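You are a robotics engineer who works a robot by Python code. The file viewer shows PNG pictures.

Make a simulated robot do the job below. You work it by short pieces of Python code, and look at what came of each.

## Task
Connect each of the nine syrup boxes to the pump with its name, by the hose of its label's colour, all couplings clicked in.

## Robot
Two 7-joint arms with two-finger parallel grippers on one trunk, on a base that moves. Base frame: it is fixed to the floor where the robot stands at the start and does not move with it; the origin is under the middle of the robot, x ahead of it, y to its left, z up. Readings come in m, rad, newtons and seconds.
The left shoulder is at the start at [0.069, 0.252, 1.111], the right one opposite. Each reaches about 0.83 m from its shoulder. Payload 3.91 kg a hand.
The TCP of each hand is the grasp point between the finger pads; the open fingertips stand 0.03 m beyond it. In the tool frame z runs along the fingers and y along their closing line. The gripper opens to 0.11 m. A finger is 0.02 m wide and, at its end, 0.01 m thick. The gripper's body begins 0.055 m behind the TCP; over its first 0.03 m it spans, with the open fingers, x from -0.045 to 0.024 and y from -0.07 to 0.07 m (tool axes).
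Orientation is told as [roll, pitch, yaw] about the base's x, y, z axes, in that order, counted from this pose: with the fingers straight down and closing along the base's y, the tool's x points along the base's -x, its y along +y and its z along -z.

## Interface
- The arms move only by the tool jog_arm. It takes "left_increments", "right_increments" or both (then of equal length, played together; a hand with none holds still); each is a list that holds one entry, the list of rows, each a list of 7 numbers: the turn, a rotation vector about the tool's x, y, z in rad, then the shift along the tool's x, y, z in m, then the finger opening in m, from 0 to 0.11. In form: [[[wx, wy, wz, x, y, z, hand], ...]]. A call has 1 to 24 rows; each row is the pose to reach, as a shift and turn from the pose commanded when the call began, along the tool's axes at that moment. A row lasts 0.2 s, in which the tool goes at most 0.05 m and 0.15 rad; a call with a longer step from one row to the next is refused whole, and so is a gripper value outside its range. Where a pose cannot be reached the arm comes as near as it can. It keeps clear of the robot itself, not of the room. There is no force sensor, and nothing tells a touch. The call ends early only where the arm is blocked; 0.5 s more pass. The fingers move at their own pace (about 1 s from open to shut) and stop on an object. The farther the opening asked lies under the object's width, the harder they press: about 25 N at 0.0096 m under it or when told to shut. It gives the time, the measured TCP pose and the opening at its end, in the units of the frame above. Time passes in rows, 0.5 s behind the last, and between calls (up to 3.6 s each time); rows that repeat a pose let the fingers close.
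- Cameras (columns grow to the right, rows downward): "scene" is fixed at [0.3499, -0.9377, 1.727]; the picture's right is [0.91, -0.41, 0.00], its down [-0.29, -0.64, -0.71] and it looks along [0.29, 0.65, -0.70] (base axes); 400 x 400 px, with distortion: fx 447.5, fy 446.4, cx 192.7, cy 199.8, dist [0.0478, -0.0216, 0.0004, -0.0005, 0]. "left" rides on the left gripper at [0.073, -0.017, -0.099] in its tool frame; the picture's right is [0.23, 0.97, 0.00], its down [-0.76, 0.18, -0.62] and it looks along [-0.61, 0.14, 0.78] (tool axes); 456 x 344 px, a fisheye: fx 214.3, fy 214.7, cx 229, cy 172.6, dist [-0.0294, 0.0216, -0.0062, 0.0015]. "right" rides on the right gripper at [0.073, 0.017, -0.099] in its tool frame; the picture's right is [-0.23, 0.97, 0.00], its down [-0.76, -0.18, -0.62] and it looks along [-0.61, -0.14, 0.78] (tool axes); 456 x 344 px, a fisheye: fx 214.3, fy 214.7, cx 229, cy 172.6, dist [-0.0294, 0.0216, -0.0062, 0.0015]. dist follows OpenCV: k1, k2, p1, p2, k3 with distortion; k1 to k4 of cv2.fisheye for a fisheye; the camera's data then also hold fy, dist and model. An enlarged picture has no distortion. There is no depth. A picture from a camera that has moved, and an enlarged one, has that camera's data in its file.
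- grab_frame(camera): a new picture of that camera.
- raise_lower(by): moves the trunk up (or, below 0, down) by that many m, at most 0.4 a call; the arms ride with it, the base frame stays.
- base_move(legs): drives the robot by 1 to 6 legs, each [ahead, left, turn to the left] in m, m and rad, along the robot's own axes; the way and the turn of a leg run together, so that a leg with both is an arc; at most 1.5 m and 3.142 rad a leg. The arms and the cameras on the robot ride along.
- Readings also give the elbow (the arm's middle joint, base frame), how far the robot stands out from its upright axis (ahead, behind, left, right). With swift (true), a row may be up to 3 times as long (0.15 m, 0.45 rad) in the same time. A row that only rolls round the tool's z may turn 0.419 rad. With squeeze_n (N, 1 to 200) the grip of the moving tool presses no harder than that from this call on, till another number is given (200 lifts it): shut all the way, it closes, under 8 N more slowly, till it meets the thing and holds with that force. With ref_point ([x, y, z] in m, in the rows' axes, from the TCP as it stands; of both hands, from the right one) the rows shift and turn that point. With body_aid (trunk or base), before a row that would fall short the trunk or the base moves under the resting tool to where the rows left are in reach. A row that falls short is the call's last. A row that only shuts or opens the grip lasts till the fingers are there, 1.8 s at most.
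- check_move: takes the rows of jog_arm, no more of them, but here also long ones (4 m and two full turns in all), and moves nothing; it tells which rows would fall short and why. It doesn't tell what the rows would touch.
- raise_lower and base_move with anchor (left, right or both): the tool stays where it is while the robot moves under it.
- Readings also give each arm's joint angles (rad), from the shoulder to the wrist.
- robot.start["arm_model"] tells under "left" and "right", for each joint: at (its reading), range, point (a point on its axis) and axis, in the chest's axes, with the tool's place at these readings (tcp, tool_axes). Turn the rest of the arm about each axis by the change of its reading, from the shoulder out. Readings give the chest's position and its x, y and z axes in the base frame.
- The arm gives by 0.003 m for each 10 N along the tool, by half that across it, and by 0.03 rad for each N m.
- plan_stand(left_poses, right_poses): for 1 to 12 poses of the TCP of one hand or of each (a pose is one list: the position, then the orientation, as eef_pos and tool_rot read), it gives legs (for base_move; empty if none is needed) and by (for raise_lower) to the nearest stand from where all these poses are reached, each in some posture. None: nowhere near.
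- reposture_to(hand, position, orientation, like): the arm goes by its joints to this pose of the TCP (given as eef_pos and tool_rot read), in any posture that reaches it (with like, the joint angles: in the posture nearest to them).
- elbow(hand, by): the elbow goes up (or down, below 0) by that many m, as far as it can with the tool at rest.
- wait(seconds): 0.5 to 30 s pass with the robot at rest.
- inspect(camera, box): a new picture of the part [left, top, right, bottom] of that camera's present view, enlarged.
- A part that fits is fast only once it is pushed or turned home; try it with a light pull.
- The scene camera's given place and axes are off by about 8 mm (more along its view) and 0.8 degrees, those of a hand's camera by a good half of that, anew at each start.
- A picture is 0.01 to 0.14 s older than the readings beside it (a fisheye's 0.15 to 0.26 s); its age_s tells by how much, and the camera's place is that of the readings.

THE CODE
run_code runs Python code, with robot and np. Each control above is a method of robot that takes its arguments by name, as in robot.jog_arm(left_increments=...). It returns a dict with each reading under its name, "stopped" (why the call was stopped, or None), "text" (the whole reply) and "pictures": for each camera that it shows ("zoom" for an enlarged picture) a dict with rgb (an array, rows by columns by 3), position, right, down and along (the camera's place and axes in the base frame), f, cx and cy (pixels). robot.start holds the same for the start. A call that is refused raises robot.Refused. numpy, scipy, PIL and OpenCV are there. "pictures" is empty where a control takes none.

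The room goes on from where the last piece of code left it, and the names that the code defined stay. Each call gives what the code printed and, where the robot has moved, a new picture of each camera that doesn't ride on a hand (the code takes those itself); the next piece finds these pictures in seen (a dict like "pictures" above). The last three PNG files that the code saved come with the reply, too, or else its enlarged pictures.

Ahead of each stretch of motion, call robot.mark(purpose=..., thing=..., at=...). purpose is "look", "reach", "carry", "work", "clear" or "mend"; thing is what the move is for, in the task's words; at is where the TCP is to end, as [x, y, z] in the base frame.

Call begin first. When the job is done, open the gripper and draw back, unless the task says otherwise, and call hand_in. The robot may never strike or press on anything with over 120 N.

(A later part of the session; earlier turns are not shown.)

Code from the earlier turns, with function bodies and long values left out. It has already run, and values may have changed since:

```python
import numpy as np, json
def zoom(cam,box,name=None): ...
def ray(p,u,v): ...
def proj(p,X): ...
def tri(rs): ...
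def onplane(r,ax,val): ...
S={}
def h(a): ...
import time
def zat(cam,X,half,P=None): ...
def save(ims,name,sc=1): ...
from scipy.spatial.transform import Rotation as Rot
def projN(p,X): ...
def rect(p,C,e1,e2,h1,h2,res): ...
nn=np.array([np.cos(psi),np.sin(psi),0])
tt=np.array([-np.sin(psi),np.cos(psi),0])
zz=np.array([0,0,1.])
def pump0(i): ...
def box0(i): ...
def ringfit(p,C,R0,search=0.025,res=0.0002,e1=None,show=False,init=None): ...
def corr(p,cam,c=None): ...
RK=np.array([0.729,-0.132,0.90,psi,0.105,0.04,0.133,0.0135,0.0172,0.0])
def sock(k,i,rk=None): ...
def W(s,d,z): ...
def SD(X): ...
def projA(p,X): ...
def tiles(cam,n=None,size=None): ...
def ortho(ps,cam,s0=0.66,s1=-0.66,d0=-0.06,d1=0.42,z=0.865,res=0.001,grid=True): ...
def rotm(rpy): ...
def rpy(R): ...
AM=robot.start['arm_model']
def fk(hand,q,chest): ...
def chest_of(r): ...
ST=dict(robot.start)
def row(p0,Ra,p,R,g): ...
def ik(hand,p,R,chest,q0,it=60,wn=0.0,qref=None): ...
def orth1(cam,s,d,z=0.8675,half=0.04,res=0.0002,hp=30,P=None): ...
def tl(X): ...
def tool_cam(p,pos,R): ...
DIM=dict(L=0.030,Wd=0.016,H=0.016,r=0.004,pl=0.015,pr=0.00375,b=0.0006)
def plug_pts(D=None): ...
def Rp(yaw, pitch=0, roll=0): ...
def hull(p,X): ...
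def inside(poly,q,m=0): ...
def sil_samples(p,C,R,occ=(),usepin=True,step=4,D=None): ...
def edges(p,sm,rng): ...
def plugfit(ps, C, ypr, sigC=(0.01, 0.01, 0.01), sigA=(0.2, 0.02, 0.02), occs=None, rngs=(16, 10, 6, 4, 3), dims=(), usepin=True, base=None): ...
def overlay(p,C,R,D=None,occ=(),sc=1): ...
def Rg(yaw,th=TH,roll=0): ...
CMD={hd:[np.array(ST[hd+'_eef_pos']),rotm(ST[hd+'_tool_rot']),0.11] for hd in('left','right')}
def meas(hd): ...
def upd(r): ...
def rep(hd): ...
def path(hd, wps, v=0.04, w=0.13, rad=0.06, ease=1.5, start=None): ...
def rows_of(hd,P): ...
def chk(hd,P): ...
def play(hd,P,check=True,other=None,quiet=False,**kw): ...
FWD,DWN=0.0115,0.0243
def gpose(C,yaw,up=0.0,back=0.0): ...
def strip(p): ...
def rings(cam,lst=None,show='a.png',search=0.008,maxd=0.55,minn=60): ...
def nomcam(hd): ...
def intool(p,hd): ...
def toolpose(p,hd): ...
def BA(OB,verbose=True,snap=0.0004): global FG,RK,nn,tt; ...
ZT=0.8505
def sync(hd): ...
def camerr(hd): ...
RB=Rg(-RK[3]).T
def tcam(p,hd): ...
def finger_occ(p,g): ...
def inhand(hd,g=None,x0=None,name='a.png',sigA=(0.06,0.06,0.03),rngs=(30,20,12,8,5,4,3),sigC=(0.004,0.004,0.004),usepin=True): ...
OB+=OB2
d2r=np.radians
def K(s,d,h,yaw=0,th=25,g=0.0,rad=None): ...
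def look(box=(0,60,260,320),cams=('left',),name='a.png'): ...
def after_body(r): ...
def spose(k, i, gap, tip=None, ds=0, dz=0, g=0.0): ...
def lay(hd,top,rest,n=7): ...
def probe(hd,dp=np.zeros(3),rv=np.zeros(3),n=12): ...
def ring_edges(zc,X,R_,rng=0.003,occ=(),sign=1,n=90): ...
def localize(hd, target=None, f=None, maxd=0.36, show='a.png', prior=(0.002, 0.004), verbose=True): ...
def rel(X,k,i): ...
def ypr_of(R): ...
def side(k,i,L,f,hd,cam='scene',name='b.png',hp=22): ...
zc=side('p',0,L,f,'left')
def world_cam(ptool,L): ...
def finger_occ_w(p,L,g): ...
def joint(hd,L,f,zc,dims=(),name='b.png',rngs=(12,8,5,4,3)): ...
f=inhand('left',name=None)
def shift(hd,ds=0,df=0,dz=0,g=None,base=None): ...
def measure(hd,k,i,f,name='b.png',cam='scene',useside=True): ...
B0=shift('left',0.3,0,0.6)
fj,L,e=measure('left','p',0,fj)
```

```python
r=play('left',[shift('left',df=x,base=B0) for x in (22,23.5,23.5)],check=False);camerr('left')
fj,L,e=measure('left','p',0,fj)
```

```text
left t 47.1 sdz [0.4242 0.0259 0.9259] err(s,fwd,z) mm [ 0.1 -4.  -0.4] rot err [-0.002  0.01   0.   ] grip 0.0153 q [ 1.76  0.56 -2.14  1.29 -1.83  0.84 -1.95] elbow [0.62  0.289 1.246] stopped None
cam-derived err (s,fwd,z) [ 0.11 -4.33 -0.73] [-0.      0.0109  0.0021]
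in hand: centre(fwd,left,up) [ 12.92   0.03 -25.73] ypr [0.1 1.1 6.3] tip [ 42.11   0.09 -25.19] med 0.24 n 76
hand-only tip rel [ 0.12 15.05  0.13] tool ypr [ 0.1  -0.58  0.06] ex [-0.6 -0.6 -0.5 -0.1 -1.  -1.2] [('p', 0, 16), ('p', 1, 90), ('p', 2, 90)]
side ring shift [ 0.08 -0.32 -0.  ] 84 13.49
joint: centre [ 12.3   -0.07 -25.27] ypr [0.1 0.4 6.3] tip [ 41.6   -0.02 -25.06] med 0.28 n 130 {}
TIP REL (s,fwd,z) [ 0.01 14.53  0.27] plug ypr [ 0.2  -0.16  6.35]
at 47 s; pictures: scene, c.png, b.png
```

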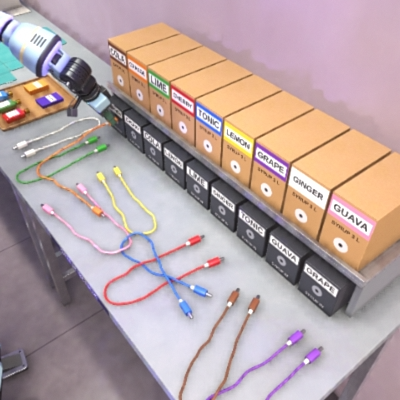

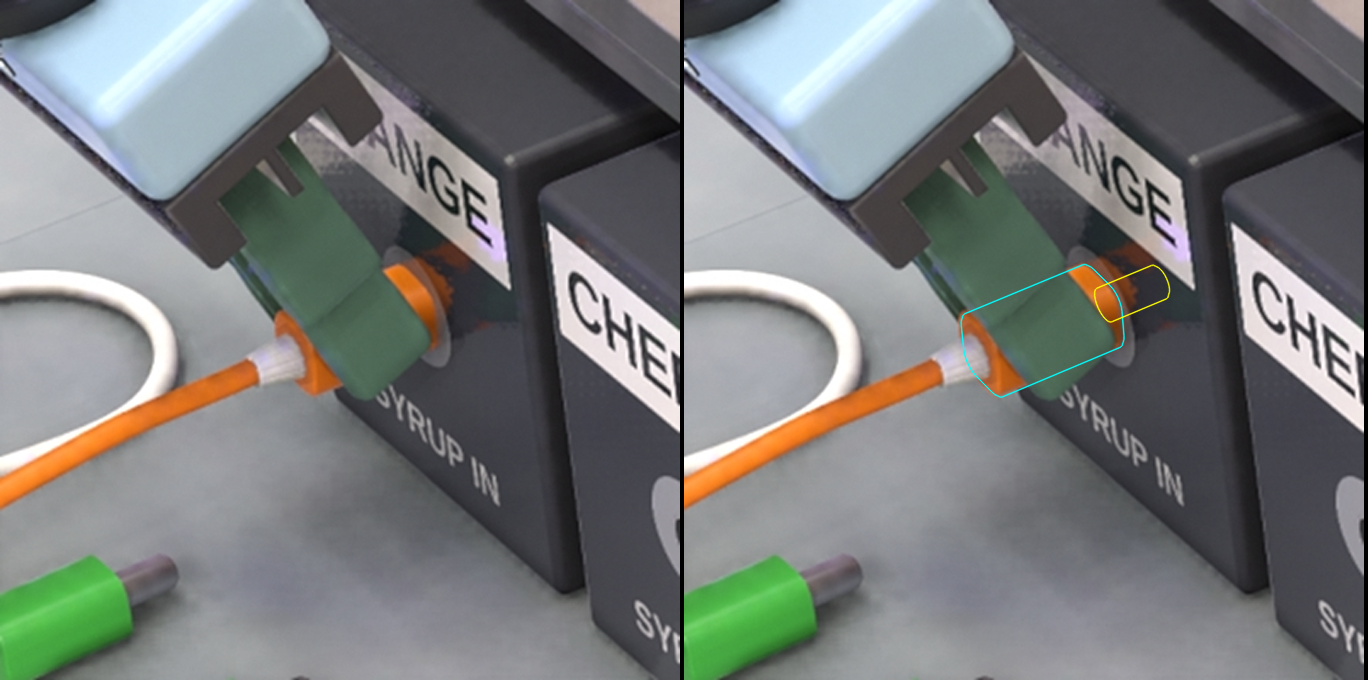

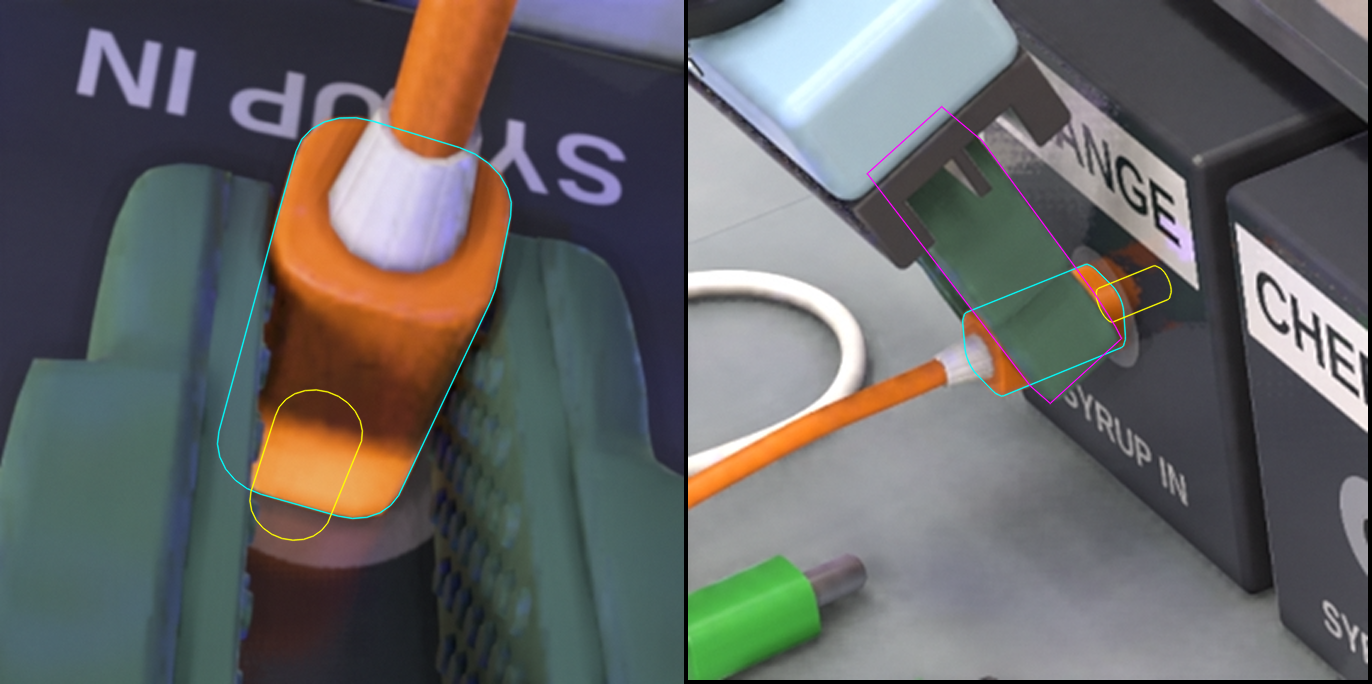

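```python
r=play('left',[shift('left',df=x,base=B0) for x in (19.5,16.8,16.8)],check=False);camerr('left')
fj,L,e=measure('left','p',0,fj)
```

```text
left t 47.8 sdz [0.4242 0.0261 0.9255] err(s,fwd,z) mm [ 0.2  2.5 -0.8] rot err [-0.     0.    -0.003] grip 0.0153 q [ 1.77  0.56 -2.14  1.31 -1.86  0.84 -1.92] elbow [0.623 0.289 1.246] stopped None
cam-derived err (s,fwd,z) [-0.25  2.98 -2.45] [0.0015 0.0018 0.0011]
in hand: centre(fwd,left,up) [ 12.81   0.01 -25.65] ypr [0.1 0.9 6.3] tip [ 42.01   0.07 -25.17] med 0.24 n 76
hand-only tip rel [ 0.14 14.86  0.34] tool ypr [ 0.12 -0.11  0.08] ex [-0.4  0.5 -2.   0.4  0.6 -0.8] [('p', 0, 16), ('p', 1, 90), ('p', 2, 90)]
side ring shift [ 0.07 -0.28 -0.03] 85 13.51
joint: centre [ 12.45  -0.05 -25.39] ypr [0.1 0.6 6.2] tip [ 41.75  -0.01 -25.09] med 0.28 n 131 {}
TIP REL (s,fwd,z) [ 0.06 14.6   0.42] plug ypr [0.19 0.47 6.28]
at 48 s; pictures: scene, c.png, b.png
```

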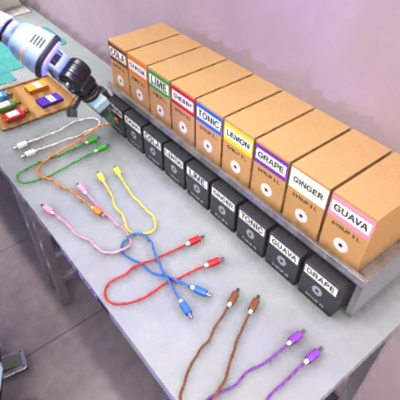

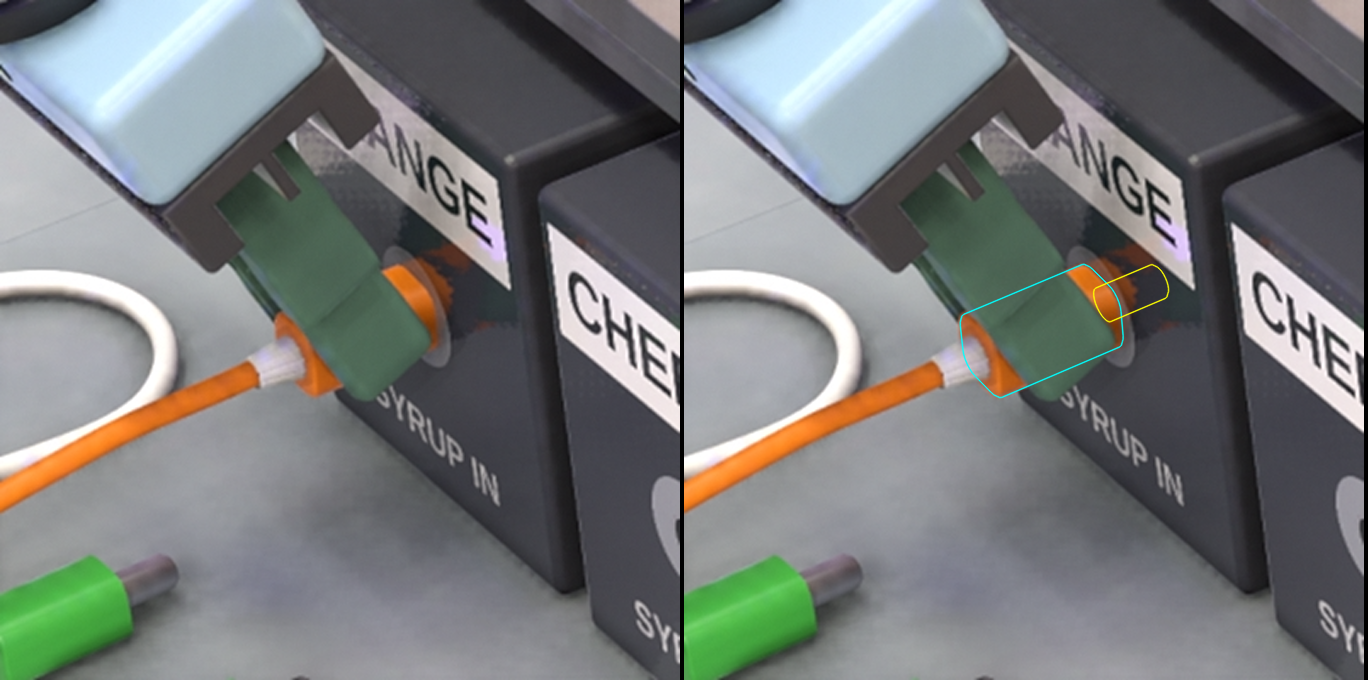

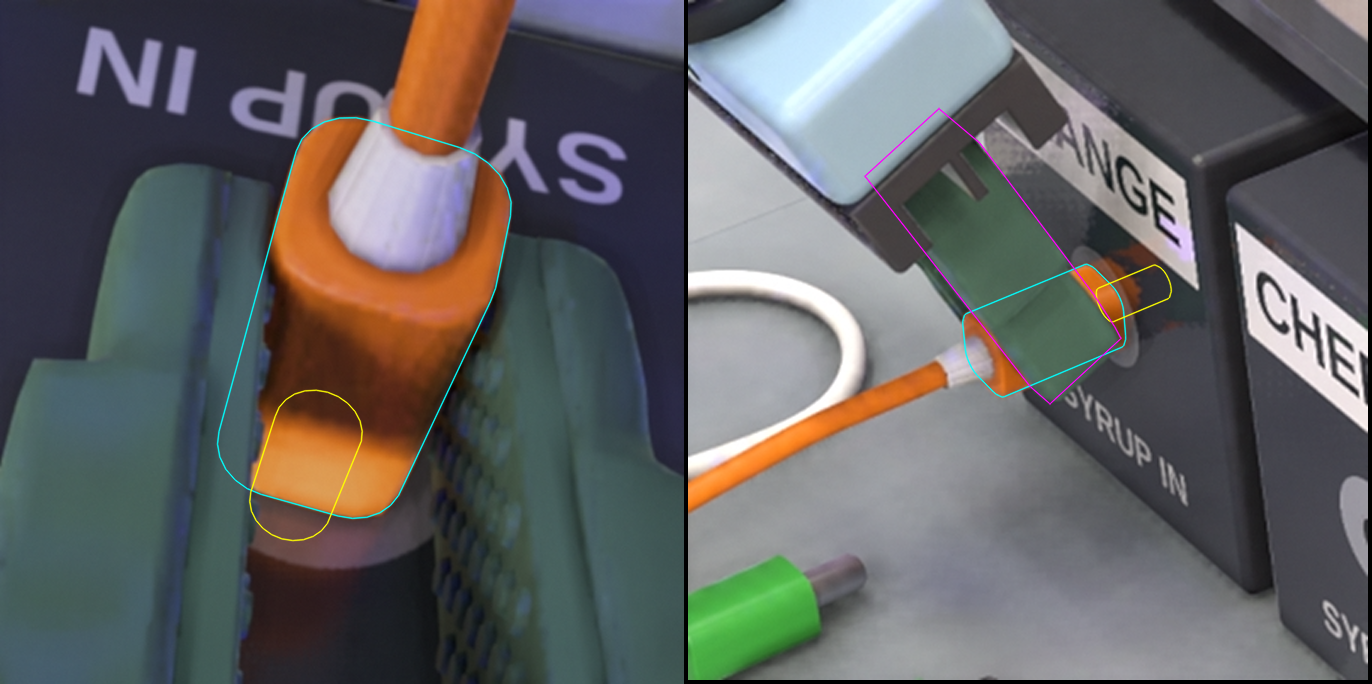

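```python
def manifold(hd,p,R,chest,q0,steps=45,st=0.07):
    rg=np.array(AM[hd]['range']);q,e,_=ik(hd,p,R,chest,q0,it=150)
    if e>1e-3: return []
    out=[q]
    for sg in(1,-1):
        qq=q.copy();prev=None;lst=[]
        for _ in range(steps):
            t,Rt,P,A=fk(hd,qq,chest);J=np.vstack([np.cross(A,t-P).T,0.3*A.T]);n=np.linalg.svd(J)[2][-1]
            n=n*sg*np.sign(n[0]) if prev is None else n*np.sign(n@prev);prev=n
            q2=qq+st*n
            if (q2<rg[:,0]+0.05).any() or (q2>rg[:,1]-0.05).any(): break
            qq,e,_=ik(hd,p,R,chest,q2,it=6);lst.append(qq)
        out=out+lst if sg==1 else lst[::-1]+out
    return out
def chest_at(s,d,head=None):
    cp,cR=chest_of(ST);x,y,h0=ST['robot x, y, heading'];head=RK[3] if head is None else head
    Rz=Rot.from_euler('z',head-h0).as_matrix();return W(s,d,0)+Rz@(cp-[x,y,0]),Rz@cR
ch=chest_of(ST);qn=np.array(ST['left_joint angles'])
for nm,c_ in [('now',ch),('s.1',chest_at(0.10,0.60))]:
  for yaw,th in [(0,90),(0,60),(45,80),(80,70),(80,45),(-30,80)]:
    k=K(0.43,0.29,0.59,yaw,th);M=manifold('left',k[0],k[1],c_,[2.4,0.6,-1.6,2.0,-2.0,1.5,-1.5+d2r(yaw)*0.7])
    if M:
        M=np.array(M);j=M[:,0].argmin();print(nm,yaw,th,'min j1',M[j].round(2),'elbow',SD(fk('left',M[j],c_)[2][3]).round(2))
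    else: print(nm,yaw,th,'none')
```

```text
now 0 90 none
now 0 60 min j1 [ 2.5   0.81 -1.31  2.21 -1.72  1.93 -1.67] elbow [0.71 0.39 1.43]
now 45 80 none
now 80 70 none
now 80 45 none
now -30 80 min j1 [ 1.58  0.63 -0.23  2.45 -2.15  1.96 -2.34] elbow [0.66 0.3  1.24]
s.1 0 90 none
s.1 0 60 min j1 [ 2.01  1.14 -0.59  2.28 -1.64  1.95 -2.17] elbow [0.65 0.45 1.32]
s.1 45 80 none
s.1 80 70 none
s.1 80 45 none
s.1 -30 80 min j1 [ 1.32  1.92 -0.35  2.32 -1.07  0.64 -2.94] elbow [0.67 0.68 1.32]
at 48 s; pictures: none, as the robot has not moved
```

```python
def release(hd,neutral,wps,g=0.04,v=0.04,purpose='clear',thing=''):
    p,R,_=neutral;up=(p+0.035*zz-0.012*(R@RB[:,0]),R,g,0.025)
    P=[(p,R,0.028),(p,R,g)]+path(hd,[up]+wps,v=v,start=(p,R,g))
    robot.mark(purpose=purpose,thing=thing,at=list(map(float,wps[-1][0])))
    return play(hd,P)
def rel_stand(k,s,d):
    # pose that the hand must have now so that it is at k after the base has gone to (s,d), facing the rack
    x,y,h0=ST['robot x, y, heading'];Rz=Rot.from_euler('z',h0-RK[3]).as_matrix()
    return (np.array([x,y,0])+Rz@(k[0]-W(s,d,0)),Rz@k[1],k[2])
kL=rel_stand(K(0.235,0.16,0.17,60,25,0.04),0.0,0.55);print(SD(kL[0]))
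r=release('left',shift('left',df=18.6,base=B0),[kL],thing='orange coupling in the ORANGE pump')
kR=rel_stand(K(-0.43,0.24,0.19,25,25,0.04),0.0,0.55)
M=np.array(manifold('right',kR[0],kR[1],chest_of(ST),[1.6,0.9,1.9,1.9,1.9,0.9,2.0]))
for q in M[::5]: print(q.round(2),fk('right',q,chest_of(ST))[2][3].round(2))
look((0,40,260,300),cams=('left',))
```

```text
[0.43   0.2493 1.0205]
left t 50.7 sdz [0.4301 0.2474 1.0198] err(s,fwd,z) mm [ 0.1  1.9 -0.7] rot err [ 0.001 -0.002 -0.006] grip 0.0403 q [ 2.02  0.67 -2.1   2.15 -1.84  1.51 -0.61] elbow [0.656 0.31  1.315] stopped None
[ 1.57 -0.33  1.58  2.31  2.03  1.94  0.8 ] [ 0.33 -0.17  1.2 ]
[ 1.78 -0.31  1.75  2.31  1.94  1.75  0.71] [ 0.34 -0.18  1.26]
[ 1.98 -0.26  1.91  2.31  1.85  1.55  0.64] [ 0.33 -0.19  1.32]
[ 2.17 -0.18  2.07  2.31  1.78  1.34  0.59] [ 0.32 -0.22  1.38]
[ 2.35 -0.06  2.2   2.31  1.72  1.11  0.55] [ 0.29 -0.26  1.43]
[2.52 0.08 2.32 2.31 1.65 0.88 0.51] [ 0.26 -0.3   1.47]
[2.68 0.24 2.41 2.31 1.57 0.64 0.5 ] [ 0.22 -0.35  1.5 ]
[2.83 0.41 2.49 2.31 1.47 0.4  0.52] [ 0.17 -0.4   1.51]
at 51 s; pictures: scene, a.png
```

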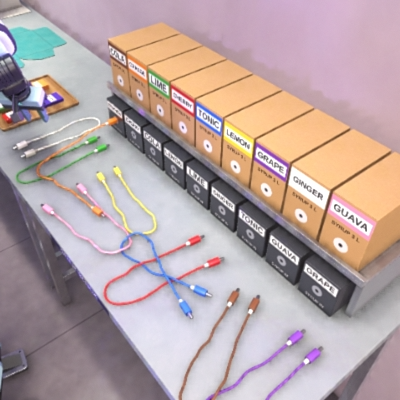

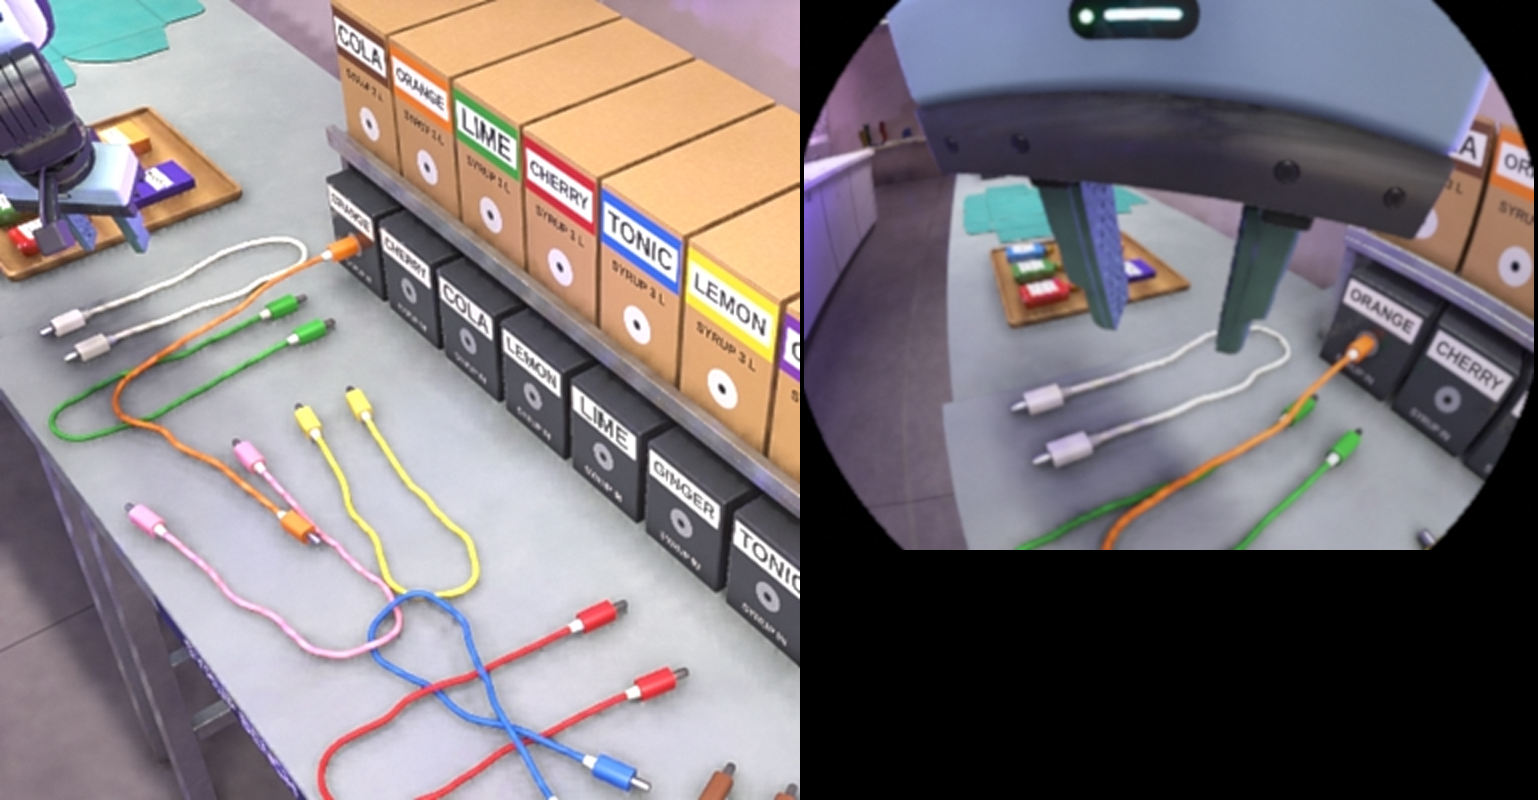

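```python
rng_=np.random.default_rng(0)
def allsol(hd,p,R,chest,n=60):
    rg=np.array(AM[hd]['range']);out=[]
    for _ in range(n):
        q,e,P=ik(hd,p,R,chest,rng_.uniform(rg[:,0],rg[:,1]),it=80)
        if e<5e-4: out.append(np.r_[q,fk(hd,q,chest)[2][3]])
    return np.array(out)
c0=chest_at(0.0,0.55)
Mir=np.eye(3)-2*np.outer(tt,tt)
for k in [(-0.30,0.145,0.033,22),(0.21,0.03,0.074,0),(-0.43,0.24,0.19,25),(-0.42,0.03,0.074,0)]:
    kk=K(*k);A=allsol('right',kk[0],kk[1],c0,40);print(k)
    A=A[np.argsort(A[:,0])]
    for a in A[::max(1,len(A)//9)]: print('   ',a[:7].round(2),SD(a[7:]).round(2))
```

```text
code12:26: RuntimeWarning: divide by zero encountered in scalar divide
  dq*=min(1,0.3/np.abs(dq).max());q=np.clip(q+dq,lo,hi)
(-0.3, 0.145, 0.033, 22)
    [-1.12  2.23  0.49  2.05  0.64 -0.52  1.32] [-0.5   0.32  1.29]
    [-1.02  2.4   0.29  2.05 -2.73  0.42 -1.45] [-0.47  0.3   1.32]
    [ 0.18  0.38  0.    2.05 -2.64  1.6   2.97] [-0.37  0.5   0.94]
    [ 0.18  0.3   0.05  2.05  0.46 -1.64 -0.24] [-0.35  0.5   0.94]
    [ 0.2   0.12  0.17  2.05 -2.81  1.72  2.72] [-0.3   0.5   0.92]
    [ 0.25  0.76 -0.31  2.05 -2.45  1.37 -2.97] [-0.47  0.49  1.01]
    [ 0.37  0.94 -0.53  2.05  0.76 -1.23  0.33] [-0.51  0.47  1.05]
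    [ 0.56  1.06 -0.8   2.05 -2.34  1.1  -2.67] [-0.53  0.45  1.09]
    [ 1.32  1.17 -1.74  2.05  0.83 -0.83  0.77] [-0.55  0.4   1.19]
    [ 1.94  0.99 -2.52  2.05  0.71 -0.58  1.18] [-0.52  0.34  1.27]
(0.21, 0.03, 0.074, 0)
Traceback (most recent call last):
  File "code42", line 13, in <module>
    A=A[np.argsort(A[:,0])]
                   ~^^^^^
IndexError: too many indices for array: array is 1-dimensional, but 2 were indexed
at 51 s; pictures: none, as the robot has not moved
```

```python
import warnings;warnings.filterwarnings('ignore')
for hd,k,seed in [('right',(-0.43,0.20,0.19,25),[1.0,1.5,-1.3,2.0,-1.9,0.9,-2.3]),('left',(0.48,0.265,0.033,180),[1.5,1.3,-1.9,2.0,-1.0,1.3,1.0]),('left',(0.46,0.2,0.33,120,40),[1.9,1.2,-1.9,2.0,-1.3,1.5,0.3]),('left',(0.225,0.11,0.033,80),qn),('left',(-0.106,0.028,0.074,0),qn)]:
    kk=K(*k);M=np.array(manifold(hd,kk[0],kk[1],c0,seed));print(hd,k)
    for q in M[::max(1,len(M)//7)]: print('   ',q.round(2),SD(fk(hd,q,c0)[2][3]).round(2))
```

```text
right (-0.43, 0.2, 0.19, 25)
left (0.48, 0.265, 0.033, 180)
    [ 0.32  1.06 -0.33  1.71 -1.96  1.93  0.3 ] [0.54 0.49 1.09]
    [ 0.49  1.2  -0.62  1.71 -1.82  1.78  0.35] [0.56 0.47 1.13]
    [ 0.71  1.27 -0.93  1.71 -1.72  1.67  0.37] [0.56 0.46 1.16]
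    [ 0.96  1.31 -1.25  1.71 -1.66  1.58  0.39] [0.57 0.45 1.18]
    [ 1.22  1.32 -1.56  1.71 -1.6   1.51  0.39] [0.57 0.44 1.2 ]
    [ 1.48  1.31 -1.88  1.71 -1.54  1.44  0.39] [0.57 0.43 1.22]
    [ 1.74  1.28 -2.19  1.71 -1.48  1.36  0.38] [0.56 0.42 1.23]
    [ 1.96  1.2  -2.51  1.71 -1.38  1.25  0.37] [0.56 0.4  1.26]
left (0.46, 0.2, 0.33, 120, 40)
    [ 2.61  0.97 -2.49  1.9  -1.44  1.96 -0.4 ] [0.52 0.39 1.39]
left (0.225, 0.11, 0.033, 80)
    [ 0.99  0.51 -1.15  1.68 -2.51  1.94 -0.81] [0.39 0.31 1.06]
    [ 1.11  0.55 -1.32  1.68 -2.38  1.87 -0.71] [0.4  0.29 1.08]
    [ 1.24  0.57 -1.5   1.68 -2.26  1.78 -0.63] [0.41 0.28 1.11]
    [ 1.38  0.56 -1.68  1.68 -2.15  1.68 -0.55] [0.41 0.26 1.14]
    [ 1.51  0.54 -1.87  1.68 -2.04  1.57 -0.49] [0.4  0.25 1.18]
    [ 1.64  0.49 -2.05  1.68 -1.94  1.45 -0.44] [0.39 0.24 1.21]
    [ 1.76  0.43 -2.22  1.68 -1.83  1.33 -0.4 ] [0.37 0.23 1.24]
    [ 1.86  0.34 -2.39  1.68 -1.72  1.19 -0.37] [0.35 0.22 1.27]
left (-0.106, 0.028, 0.074, 0)
    [ 1.11 -0.23 -1.1   1.06 -2.79  1.49 -2.09] [0.15 0.27 1.08]
    [ 1.2  -0.19 -1.27  1.06 -2.62  1.45 -1.99] [0.16 0.26 1.1 ]
    [ 1.3  -0.17 -1.43  1.06 -2.45  1.38 -1.9 ] [0.17 0.24 1.12]
    [ 1.41 -0.16 -1.6   1.06 -2.29  1.31 -1.82] [0.17 0.23 1.15]
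    [ 1.51 -0.17 -1.77  1.06 -2.13  1.22 -1.75] [0.17 0.23 1.18]
    [ 1.61 -0.2  -1.94  1.06 -1.97  1.12 -1.69] [0.16 0.22 1.2 ]
    [ 1.71 -0.25 -2.11  1.06 -1.81  1.01 -1.65] [0.15 0.22 1.23]
    [ 1.8  -0.31 -2.27  1.06 -1.64  0.9  -1.63] [0.13 0.23 1.25]
at 51 s; pictures: none, as the robot has not moved
```

```python
kR=rel_stand(K(-0.43,0.21,0.19,25,25,0.11),0.0,0.55)
M=np.array(manifold('right',kR[0],kR[1],chest_of(ST),[1.0,1.4,-1.3,2.0,1.0,-0.9,0.2]))
for q in M[::max(1,len(M)//9)]: print('   ',q.round(2),fk('right',q,chest_of(ST))[2][3].round(2))
qR=M[np.abs(M[:,0]-0.6).argmin()];print(qR)
robot.mark(purpose='reach',thing='ready pose over the brown hose',at=list(map(float,kR[0])))
try:
    r=robot.reposture_to(hand='right',position=list(map(float,kR[0])),orientation=list(map(float,rpy(kR[1]))),like=list(map(float,qR)));upd(r)
    sync('right');rep('right');print(r['stopped'])
except robot.Refused as e: print('refused',e)
```

```text
[-0.12  2.41 -0.49  2.23  2.79 -0.1  -0.87] [ 0.1  -0.48  1.47]
    [-0.09  2.37 -0.48  2.23  2.39 -0.13 -0.49] [ 0.1  -0.49  1.47]
    [-0.03  2.28 -0.47  2.23  1.99 -0.22 -0.13] [ 0.08 -0.51  1.45]
    [ 0.18  2.06 -0.5   2.23  1.68 -0.48  0.07] [ 0.04 -0.55  1.4 ]
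    [ 0.55  1.85 -0.7   2.23  1.56 -0.74  0.1 ] [ 0.   -0.58  1.33]
    [ 0.97  1.77 -1.03  2.23  1.51 -0.88  0.09] [-0.01 -0.58  1.29]
    [ 1.38  1.74 -1.39  2.23  1.48 -0.97  0.08] [-0.01 -0.59  1.27]
    [ 1.8   1.74 -1.76  2.23  1.45 -1.04  0.07] [-0.02 -0.59  1.25]
    [ 2.21  1.77 -2.12  2.23  1.42 -1.12  0.06] [-0.02 -0.58  1.22]
    [ 2.63  1.86 -2.45  2.23  1.37 -1.26  0.03] [-0.02 -0.58  1.18]
[ 0.6019  1.8372 -0.7384  2.231   1.5487 -0.7643  0.0968]
sync right [ -41.2   31.6 -354.2] [ 0.0997 -0.4275  0.4275]
right t 55.2 sdz [-0.2033  0.4587  1.0403] err(s,fwd,z) mm [-0.1 -0.3  0.2] rot err [-0.    -0.002  0.002] grip 0.1103 q [ 0.58  1.85 -0.72  2.23  1.57 -0.75  0.09] elbow [-0.264  0.82   1.329] stopped None
None
at 55 s; pictures: scene
```

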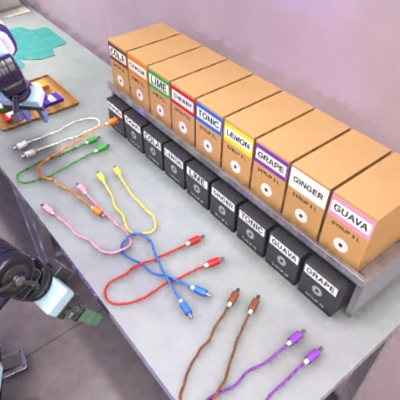

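```python
def goto(s,d,head=None,**kw):
    x,y,h0=ST['robot x, y, heading'];head=RK[3] if head is None else head;th=head-h0
    D=Rot.from_euler('z',-h0).as_matrix()@(W(s,d,0)-[x,y,0])
    if abs(th)>1e-3:
        V=np.array([[np.sin(th),-(1-np.cos(th))],[1-np.cos(th),np.sin(th)]])/th;ab=np.linalg.solve(V,D[:2])
    else: ab=D[:2]
    r=robot.base_move(legs=[[float(ab[0]),float(ab[1]),float(th)]],**kw);after_body(r);return r
robot.mark(purpose='reach',thing='yellow hose coupling',at=list(map(float,W(0.235,0.16,ZT+0.17))))
r=goto(0.0,0.55)
look((0,60,320,380),cams=('left',))
S['right']=robot.grab_frame(camera='right')['pictures']['right'];save([S['right']['rgb'][::-1,::-1]],'b.png',2)
```

```text
sync left [-187.8   92.9   -1.3] [ 0.0018 -0.0018  0.2409]
sync right [-219.4  250.6    1. ] [-0.0024 -0.0017  0.244 ]
{'stopped': None, 'robot x, y, heading': [0.1996, -0.2511, 0.241], 'chest position': [0.1926, -0.25, 1.2536], 'chest axes': [[0.9574, 0.2364, -0.1661], [-0.2399, 0.9708, -0.0008], [0.161, 0.0406, 0.9861]], 'trunk travel left (down, up)': [-0.504, 0.01]} base sd [0.006  0.5516 0.    ]
left t 58.3 sdz [0.2414 0.1561 1.0197] err(s,fwd,z) mm [-0.8  0.3  0.5] rot err [-0.002 -0.    -0.001] grip 0.0403 q [ 2.02  0.67 -2.1   2.15 -1.84  1.51 -0.61] elbow [0.447 0.266 1.313] stopped None
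right t 58.3 sdz [-0.4236  0.2079  1.0407] err(s,fwd,z) mm [-0.9 -0.1 -0.3] rot err [-0.    -0.001 -0.001] grip 0.1103 q [ 0.58  1.85 -0.72  2.23  1.57 -0.75  0.09] elbow [-0.572  0.544  1.327] stopped None
at 58 s; pictures: scene, a.png, b.png
```

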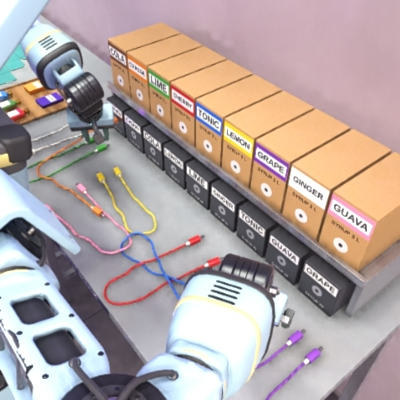

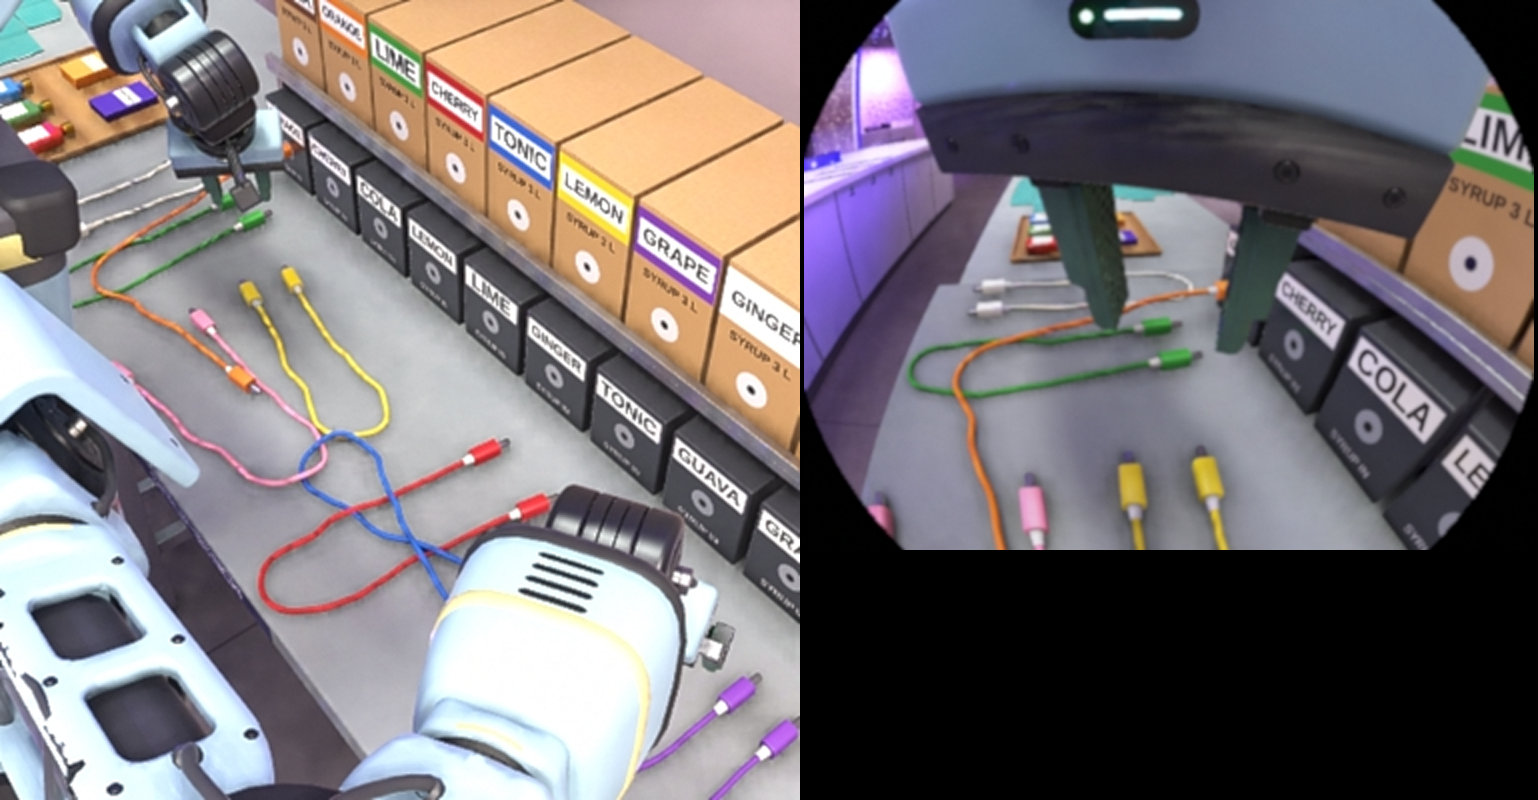

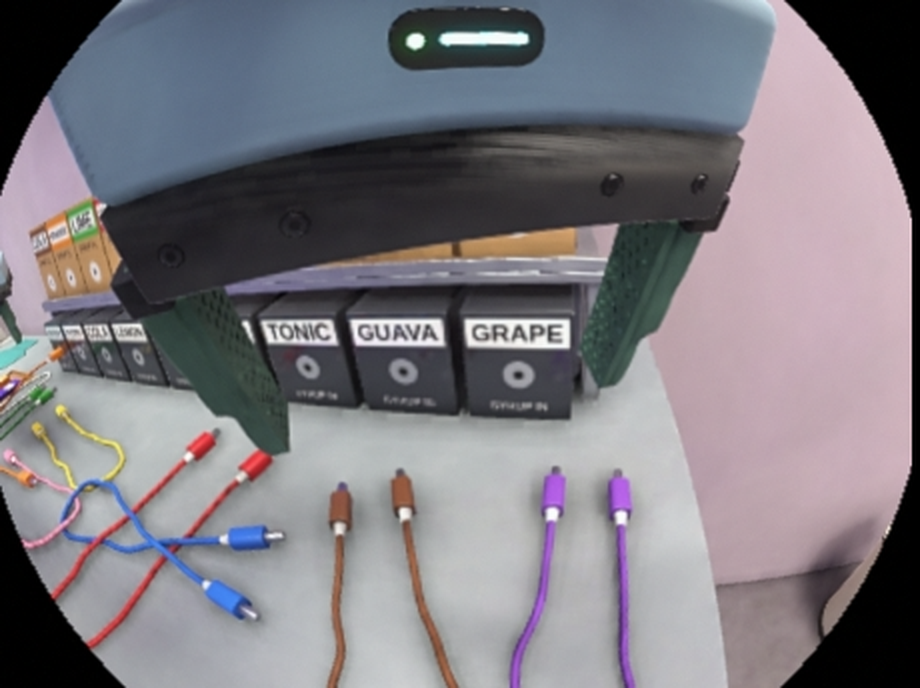

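```python
OBr=rings('right',show=None,maxd=0.5);OBl=rings('left',show=None,maxd=0.42)
OB+=OBr+OBl
t0=time.time();s=BA(OB,snap=0.0008);print(time.time()-t0)
def locate(s_,d_,yaw,cams,z=None,name='a.png',rngs=(24,16,10,6,4,3),sigz=0.0015,sigA=(0.3,0.05,0.1),pitch=0):
    X=W(s_,d_,ZT+0.008 if z is None else z);ps=[]
    for c in cams:
        S[c]=robot.grab_frame(camera=c)['pictures'][c];b=corr(S[c],c);D=np.linalg.norm(X-b['position'])
        ps.append(corr(zat(c,X,24 if c=='scene' else int(np.clip(214*0.045/D,22,45)),P=b),c))
    f=plugfit(ps,X,[d2r(yaw),d2r(pitch),0],sigC=(0.015,0.015,sigz),sigA=sigA,rngs=rngs)
    print('plug',SD(f['C']),'ypr',np.degrees(f['ypr']).round(1),'med %.2f n %d'%(f['med'],f['n']))
    f['ims']=[overlay(p,f['C'],f['R']) for p in ps]
    if name: save(f['ims'],name)
    return f
g=locate(0.236,0.109,80,['left','scene'])
g2=locate(0.247,0.163,80,['left','scene'],name='b.png')
```

```text
right p 6 ds 1.2 dz 1.2 R 13.47 sc 0.97 med 0.02 n 120 D 0.44 
right p 7 ds 1.3 dz 1.6 R 13.47 sc 0.97 med 0.01 n 120 D 0.40 
right p 8 ds 1.5 dz 2.0 R 13.47 sc 0.97 med 0.01 n 120 D 0.37 
right b 8 ds -9.0 dz -10.5 R 16.11 sc 0.11 med 1.20 n 21 D 0.36 REJ
left p 0 ds 9.4 dz 8.1 R 12.16 sc 0.18 med 0.82 n 12 D 0.38 REJ
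left p 1 ds 2.4 dz 0.4 R 13.50 sc 0.96 med 0.01 n 120 D 0.32 
left p 2 ds 2.3 dz 0.3 R 13.49 sc 0.97 med 0.01 n 120 D 0.27 
left b 2 ds 2.1 dz 0.4 R 17.06 sc 0.98 med 0.01 n 120 D 0.24 
RK [ 0.7366 -0.1246  0.8998  0.2428  0.1058  0.0348  0.1297  0.0136  0.0171 -0.    ] 13.91191186037616
sd [0.0008 0.0006 0.0009 0.0018 0.0002 0.0003 0.0003 0.     0.     0.0002]
{'scene': array([ 0.005 , -0.0012, -0.0069,  0.0089,  0.0017, -0.    ]), 'left': array([ 0.0002, -0.002 ,  0.0029, -0.0053,  0.0056,  0.0023]), 'right': array([-0.0031, -0.0019, -0.0012,  0.0007, -0.0033,  0.0028])} [0.0097 0.0012 0.0296]
rms rings 0.32795163548997636 fingers 0.38711810141800596
{('left', 0): [-0.3, 0.3, 0.9, -0.8, -0.7, 0.0], ('left', 2.5): [0.6, 0.0, 0.4, 0.3, 2.1, 0.0], ('left', 3.7): [0.6, 1.2, -2.2, -1.4, 1.0, -0.2], ('left', 58.3): [-0.0, -0.8, -0.4, 0.8, -0.6, 0.8], ('right', 0): [0.0, -0.1, -0.2, -0.4, 0.6, -0.2], ('right', 58.3): [-0.5, -0.5, -0.0, 0.9, -1.3, 1.3]}
5.093014717102051
plug [0.2413 0.1112 0.8562] ypr [78.5 -0.6 -2.3] med 0.24 n 196
plug [0.2487 0.1637 0.8574] ypr [80.6 -1.9 -1.3] med 0.49 n 196
at 58 s; pictures: a.png, b.png
```

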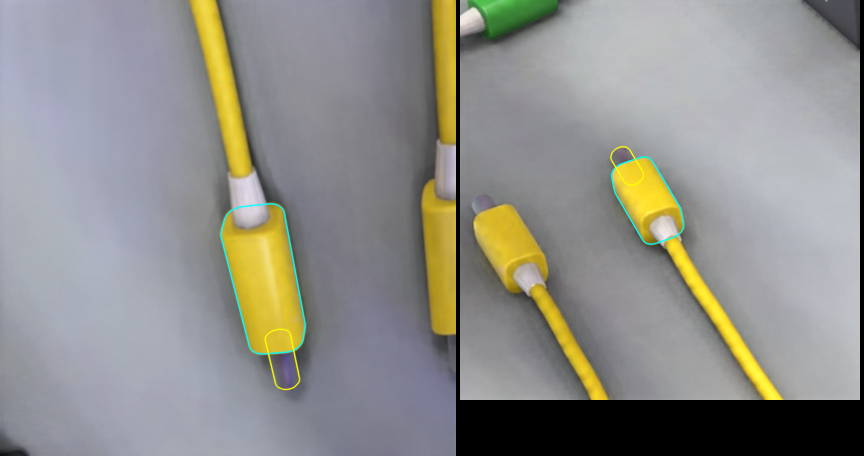

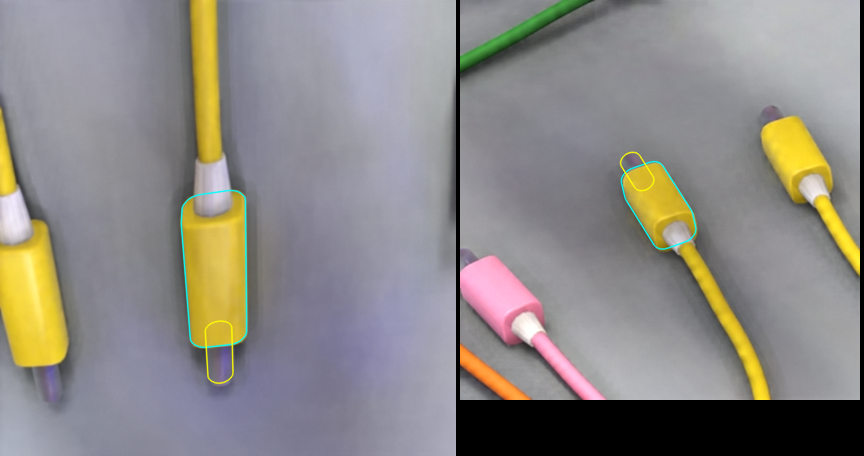

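```python
def locate(s_,d_,yaw,cams,z=None,name='a.png',rngs=(24,16,10,6,4,3),sigz=0.00003,sigA=(0.3,0.03,0.1),pitch=0):
    X=W(s_,d_,ZT+0.008 if z is None else z);out=[];ims=[]
    for c in cams:
        S[c]=robot.grab_frame(camera=c)['pictures'][c];b=corr(S[c],c);D=np.linalg.norm(X-b['position'])
        p=corr(zat(c,X,24 if c=='scene' else int(np.clip(214*0.045/D,22,45)),P=b),c)
        f=plugfit([p],X,[d2r(yaw),d2r(pitch),0],sigC=(0.015,0.015,sigz),sigA=sigA,rngs=rngs)
        print(c,'plug',SD(f['C']),'ypr',np.degrees(f['ypr']).round(1),'med %.2f n %d'%(f['med'],f['n']))
        ims.append(overlay(p,f['C'],f['R']));out.append(f)
    if name: save(ims,name)
    return out
def pick(hd,C,yaw,via=(),thing='',g=0.038,close=True,up=0.05):
    p,R=gpose(C,yaw);pu,_=gpose(C,yaw,up=up,back=0.005)
    P=path(hd,list(via)+[(pu,R,g,0.03),(p,R,g)],ease=2)
    if close: P=P+[(p,R,g),(p,R,0.0)]
    robot.mark(purpose='reach',thing=thing,at=list(map(float,p)))
    r=play(hd,P)
    if r is not None: camerr(hd)
    return r
sync('left')
a,b=locate(0.239,0.11,79,['left','scene'])
C=(a['C']+b['C'])/2;yw=(a['ypr'][0]+b['ypr'][0])/2
assert np.linalg.norm(a['C']-b['C'])<0.004
r=pick('left',C,yw,thing='yellow hose coupling')
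f=inhand('left',name='b.png')
```

```text
sync left [0. 0. 0.] [0. 0. 0.]
left plug [0.2404 0.1121 0.8585] ypr [78.5 -0.2 -3.1] med 0.12 n 126
scene plug [0.2386 0.1125 0.8585] ypr [78.5 -0.6 -3.2] med 0.23 n 75
left t 60.4 sdz [0.2277 0.1132 0.8823] err(s,fwd,z) mm [-0.5  1.4 -0.5] rot err [-0.    -0.003  0.   ] grip 0.0151 q [ 1.71  0.46 -2.15  1.71 -1.89  1.39 -0.4 ] elbow [0.385 0.229 1.225] stopped None
cam-derived err (s,fwd,z) [-1.22  1.82 -0.58] [-0.0006 -0.     -0.0003]
in hand: centre(fwd,left,up) [ 11.4   -0.09 -23.79] ypr [-0.9  0.3  1.1] tip [ 40.59  -0.56 -23.66] med 0.46 n 70
at 60 s; pictures: scene, a.png, b.png
```

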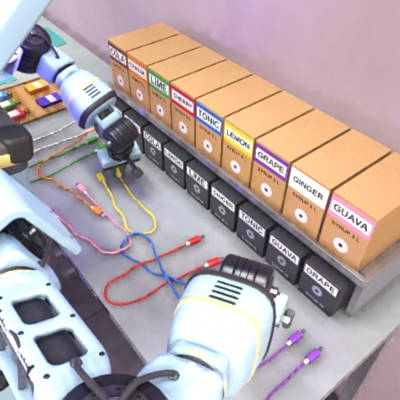

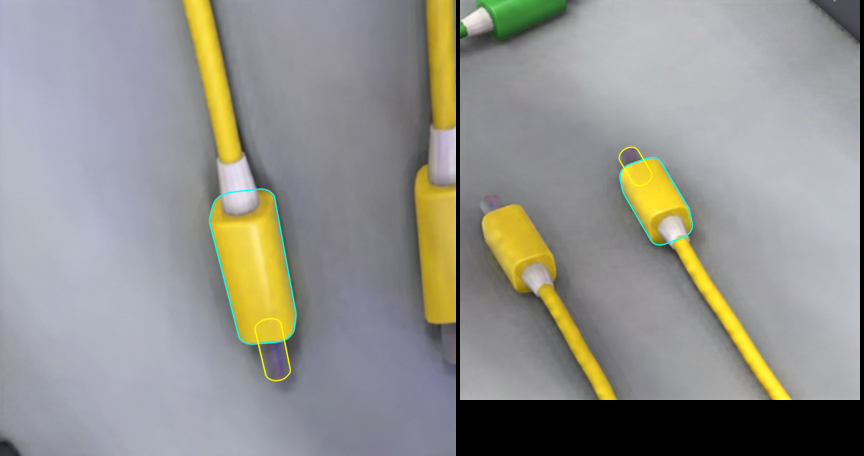

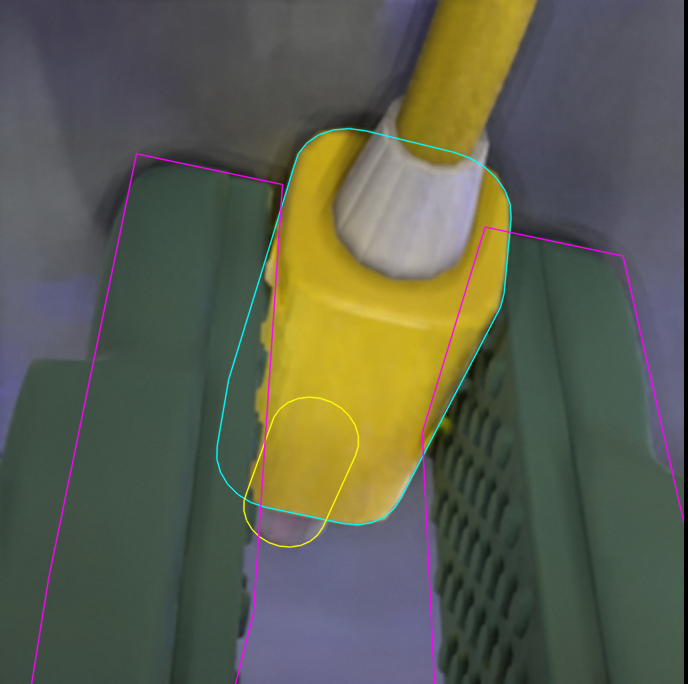

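```python
def inhand(hd,g=None,x0=None,name='a.png',rngs=(30,20,12,8,5,4,3),usepin=True,sigp=0.04):
    g=ST[hd+'_grip_width'] if g is None else g
    C0=RB@np.array([FWD,0,-DWN]) if x0 is None else x0['C'].copy();a0=[0,0,0] if x0 is None else [0,x0['ypr'][1],x0['ypr'][2]]
    C0[1]=0
    base=tcam(S[hd],hd);p=tcam(zat(hd,C0+RB@[0.003,0,0],38,P=base),hd);occ=finger_occ(p,g)[:1] if hd=='left' else finger_occ(p,g)[1:]
    f=plugfit([p],C0,a0,sigC=(0.004,0.0006,0.004),sigA=(0.008,sigp,0.06),occs=[occ],rngs=rngs,base=RB,usepin=usepin)
    f['tip']=f['C']+f['R'][:,0]*(DIM['L']/2+DIM['pl'])
    print('in hand: centre(fwd,left,up)',np.round(RB.T@f['C']*1e3,2),'ypr',np.degrees(f['ypr']).round(1),'tip',np.round(RB.T@f['tip']*1e3,2),'med %.2f n %d'%(f['med'],f['n']))
    f['im']=overlay(p,f['C'],f['R'],occ=occ,sc=1.5);f['p']=p
    if name: save([f['im']],name)
    return f
f=inhand('left',name=None)
def carry(hd,k,i,f,via,thing,gap=0.006,v=0.04,pre=0.04,mark=True):
    e=spose(k,i,gap,f['tip']);p=spose(k,i,gap+pre,f['tip'],dz=0.004)
    if mark: robot.mark(purpose='carry',thing=thing,at=list(map(float,e[0])))
    P=path(hd,list(via)+[p+(0.03,),e],v=v,ease=2);print(len(P),'rows')
    r=play(hd,P)
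    if r is not None: camerr(hd)
    return r
r=carry('left','p',3,f,[K(0.215,0.12,0.085,68),K(0.15,0.115,0.095,25)],'yellow hose coupling to the LEMON pump')
f,L,e=measure('left','p',3,f)
```

```text
in hand: centre(fwd,left,up) [ 11.54  -0.07 -23.88] ypr [-0.5  0.1  2.8] tip [ 40.83  -0.33 -23.82] med 0.40 n 113
14 rows
left t 63.7 sdz [0.106  0.044  0.9239] err(s,fwd,z) mm [-0.2  2.9  0.3] rot err [-0.004 -0.003  0.002] grip 0.0149 q [ 1.84  0.34 -2.18  1.71 -2.08  0.94 -1.5 ] elbow [0.348 0.214 1.266] stopped None
cam-derived err (s,fwd,z) [-2.29  2.68 -0.72] [-0.005  -0.0014  0.0042]
in hand: centre(fwd,left,up) [ 11.52  -0.18 -24.03] ypr [0.  0.4 2.5] tip [ 40.82  -0.17 -23.8 ] med 0.36 n 112
hand-only tip rel [-1.41 -4.43 -0.3 ] tool ypr [ 0.12 -0.03 -0.25] ex [ 1.1  0.1 -1.   0.8 -1.4  1.8] [('p', 1, 90), ('p', 2, 90), ('p', 3, 24), ('p', 3, 18), ('p', 4, 90), ('p', 5, 90)]
side ring shift [ 0.01 -0.03 -0.05] 108 13.5
joint: centre [ 11.42  -0.19 -23.92] ypr [0.1 0.3 2.5] tip [ 40.72  -0.11 -23.76] med 0.63 n 128 {}
TIP REL (s,fwd,z) [-1.35 -4.54 -0.26] plug ypr [0.26 0.29 2.3 ]
at 64 s; pictures: scene, c.png, b.png
```

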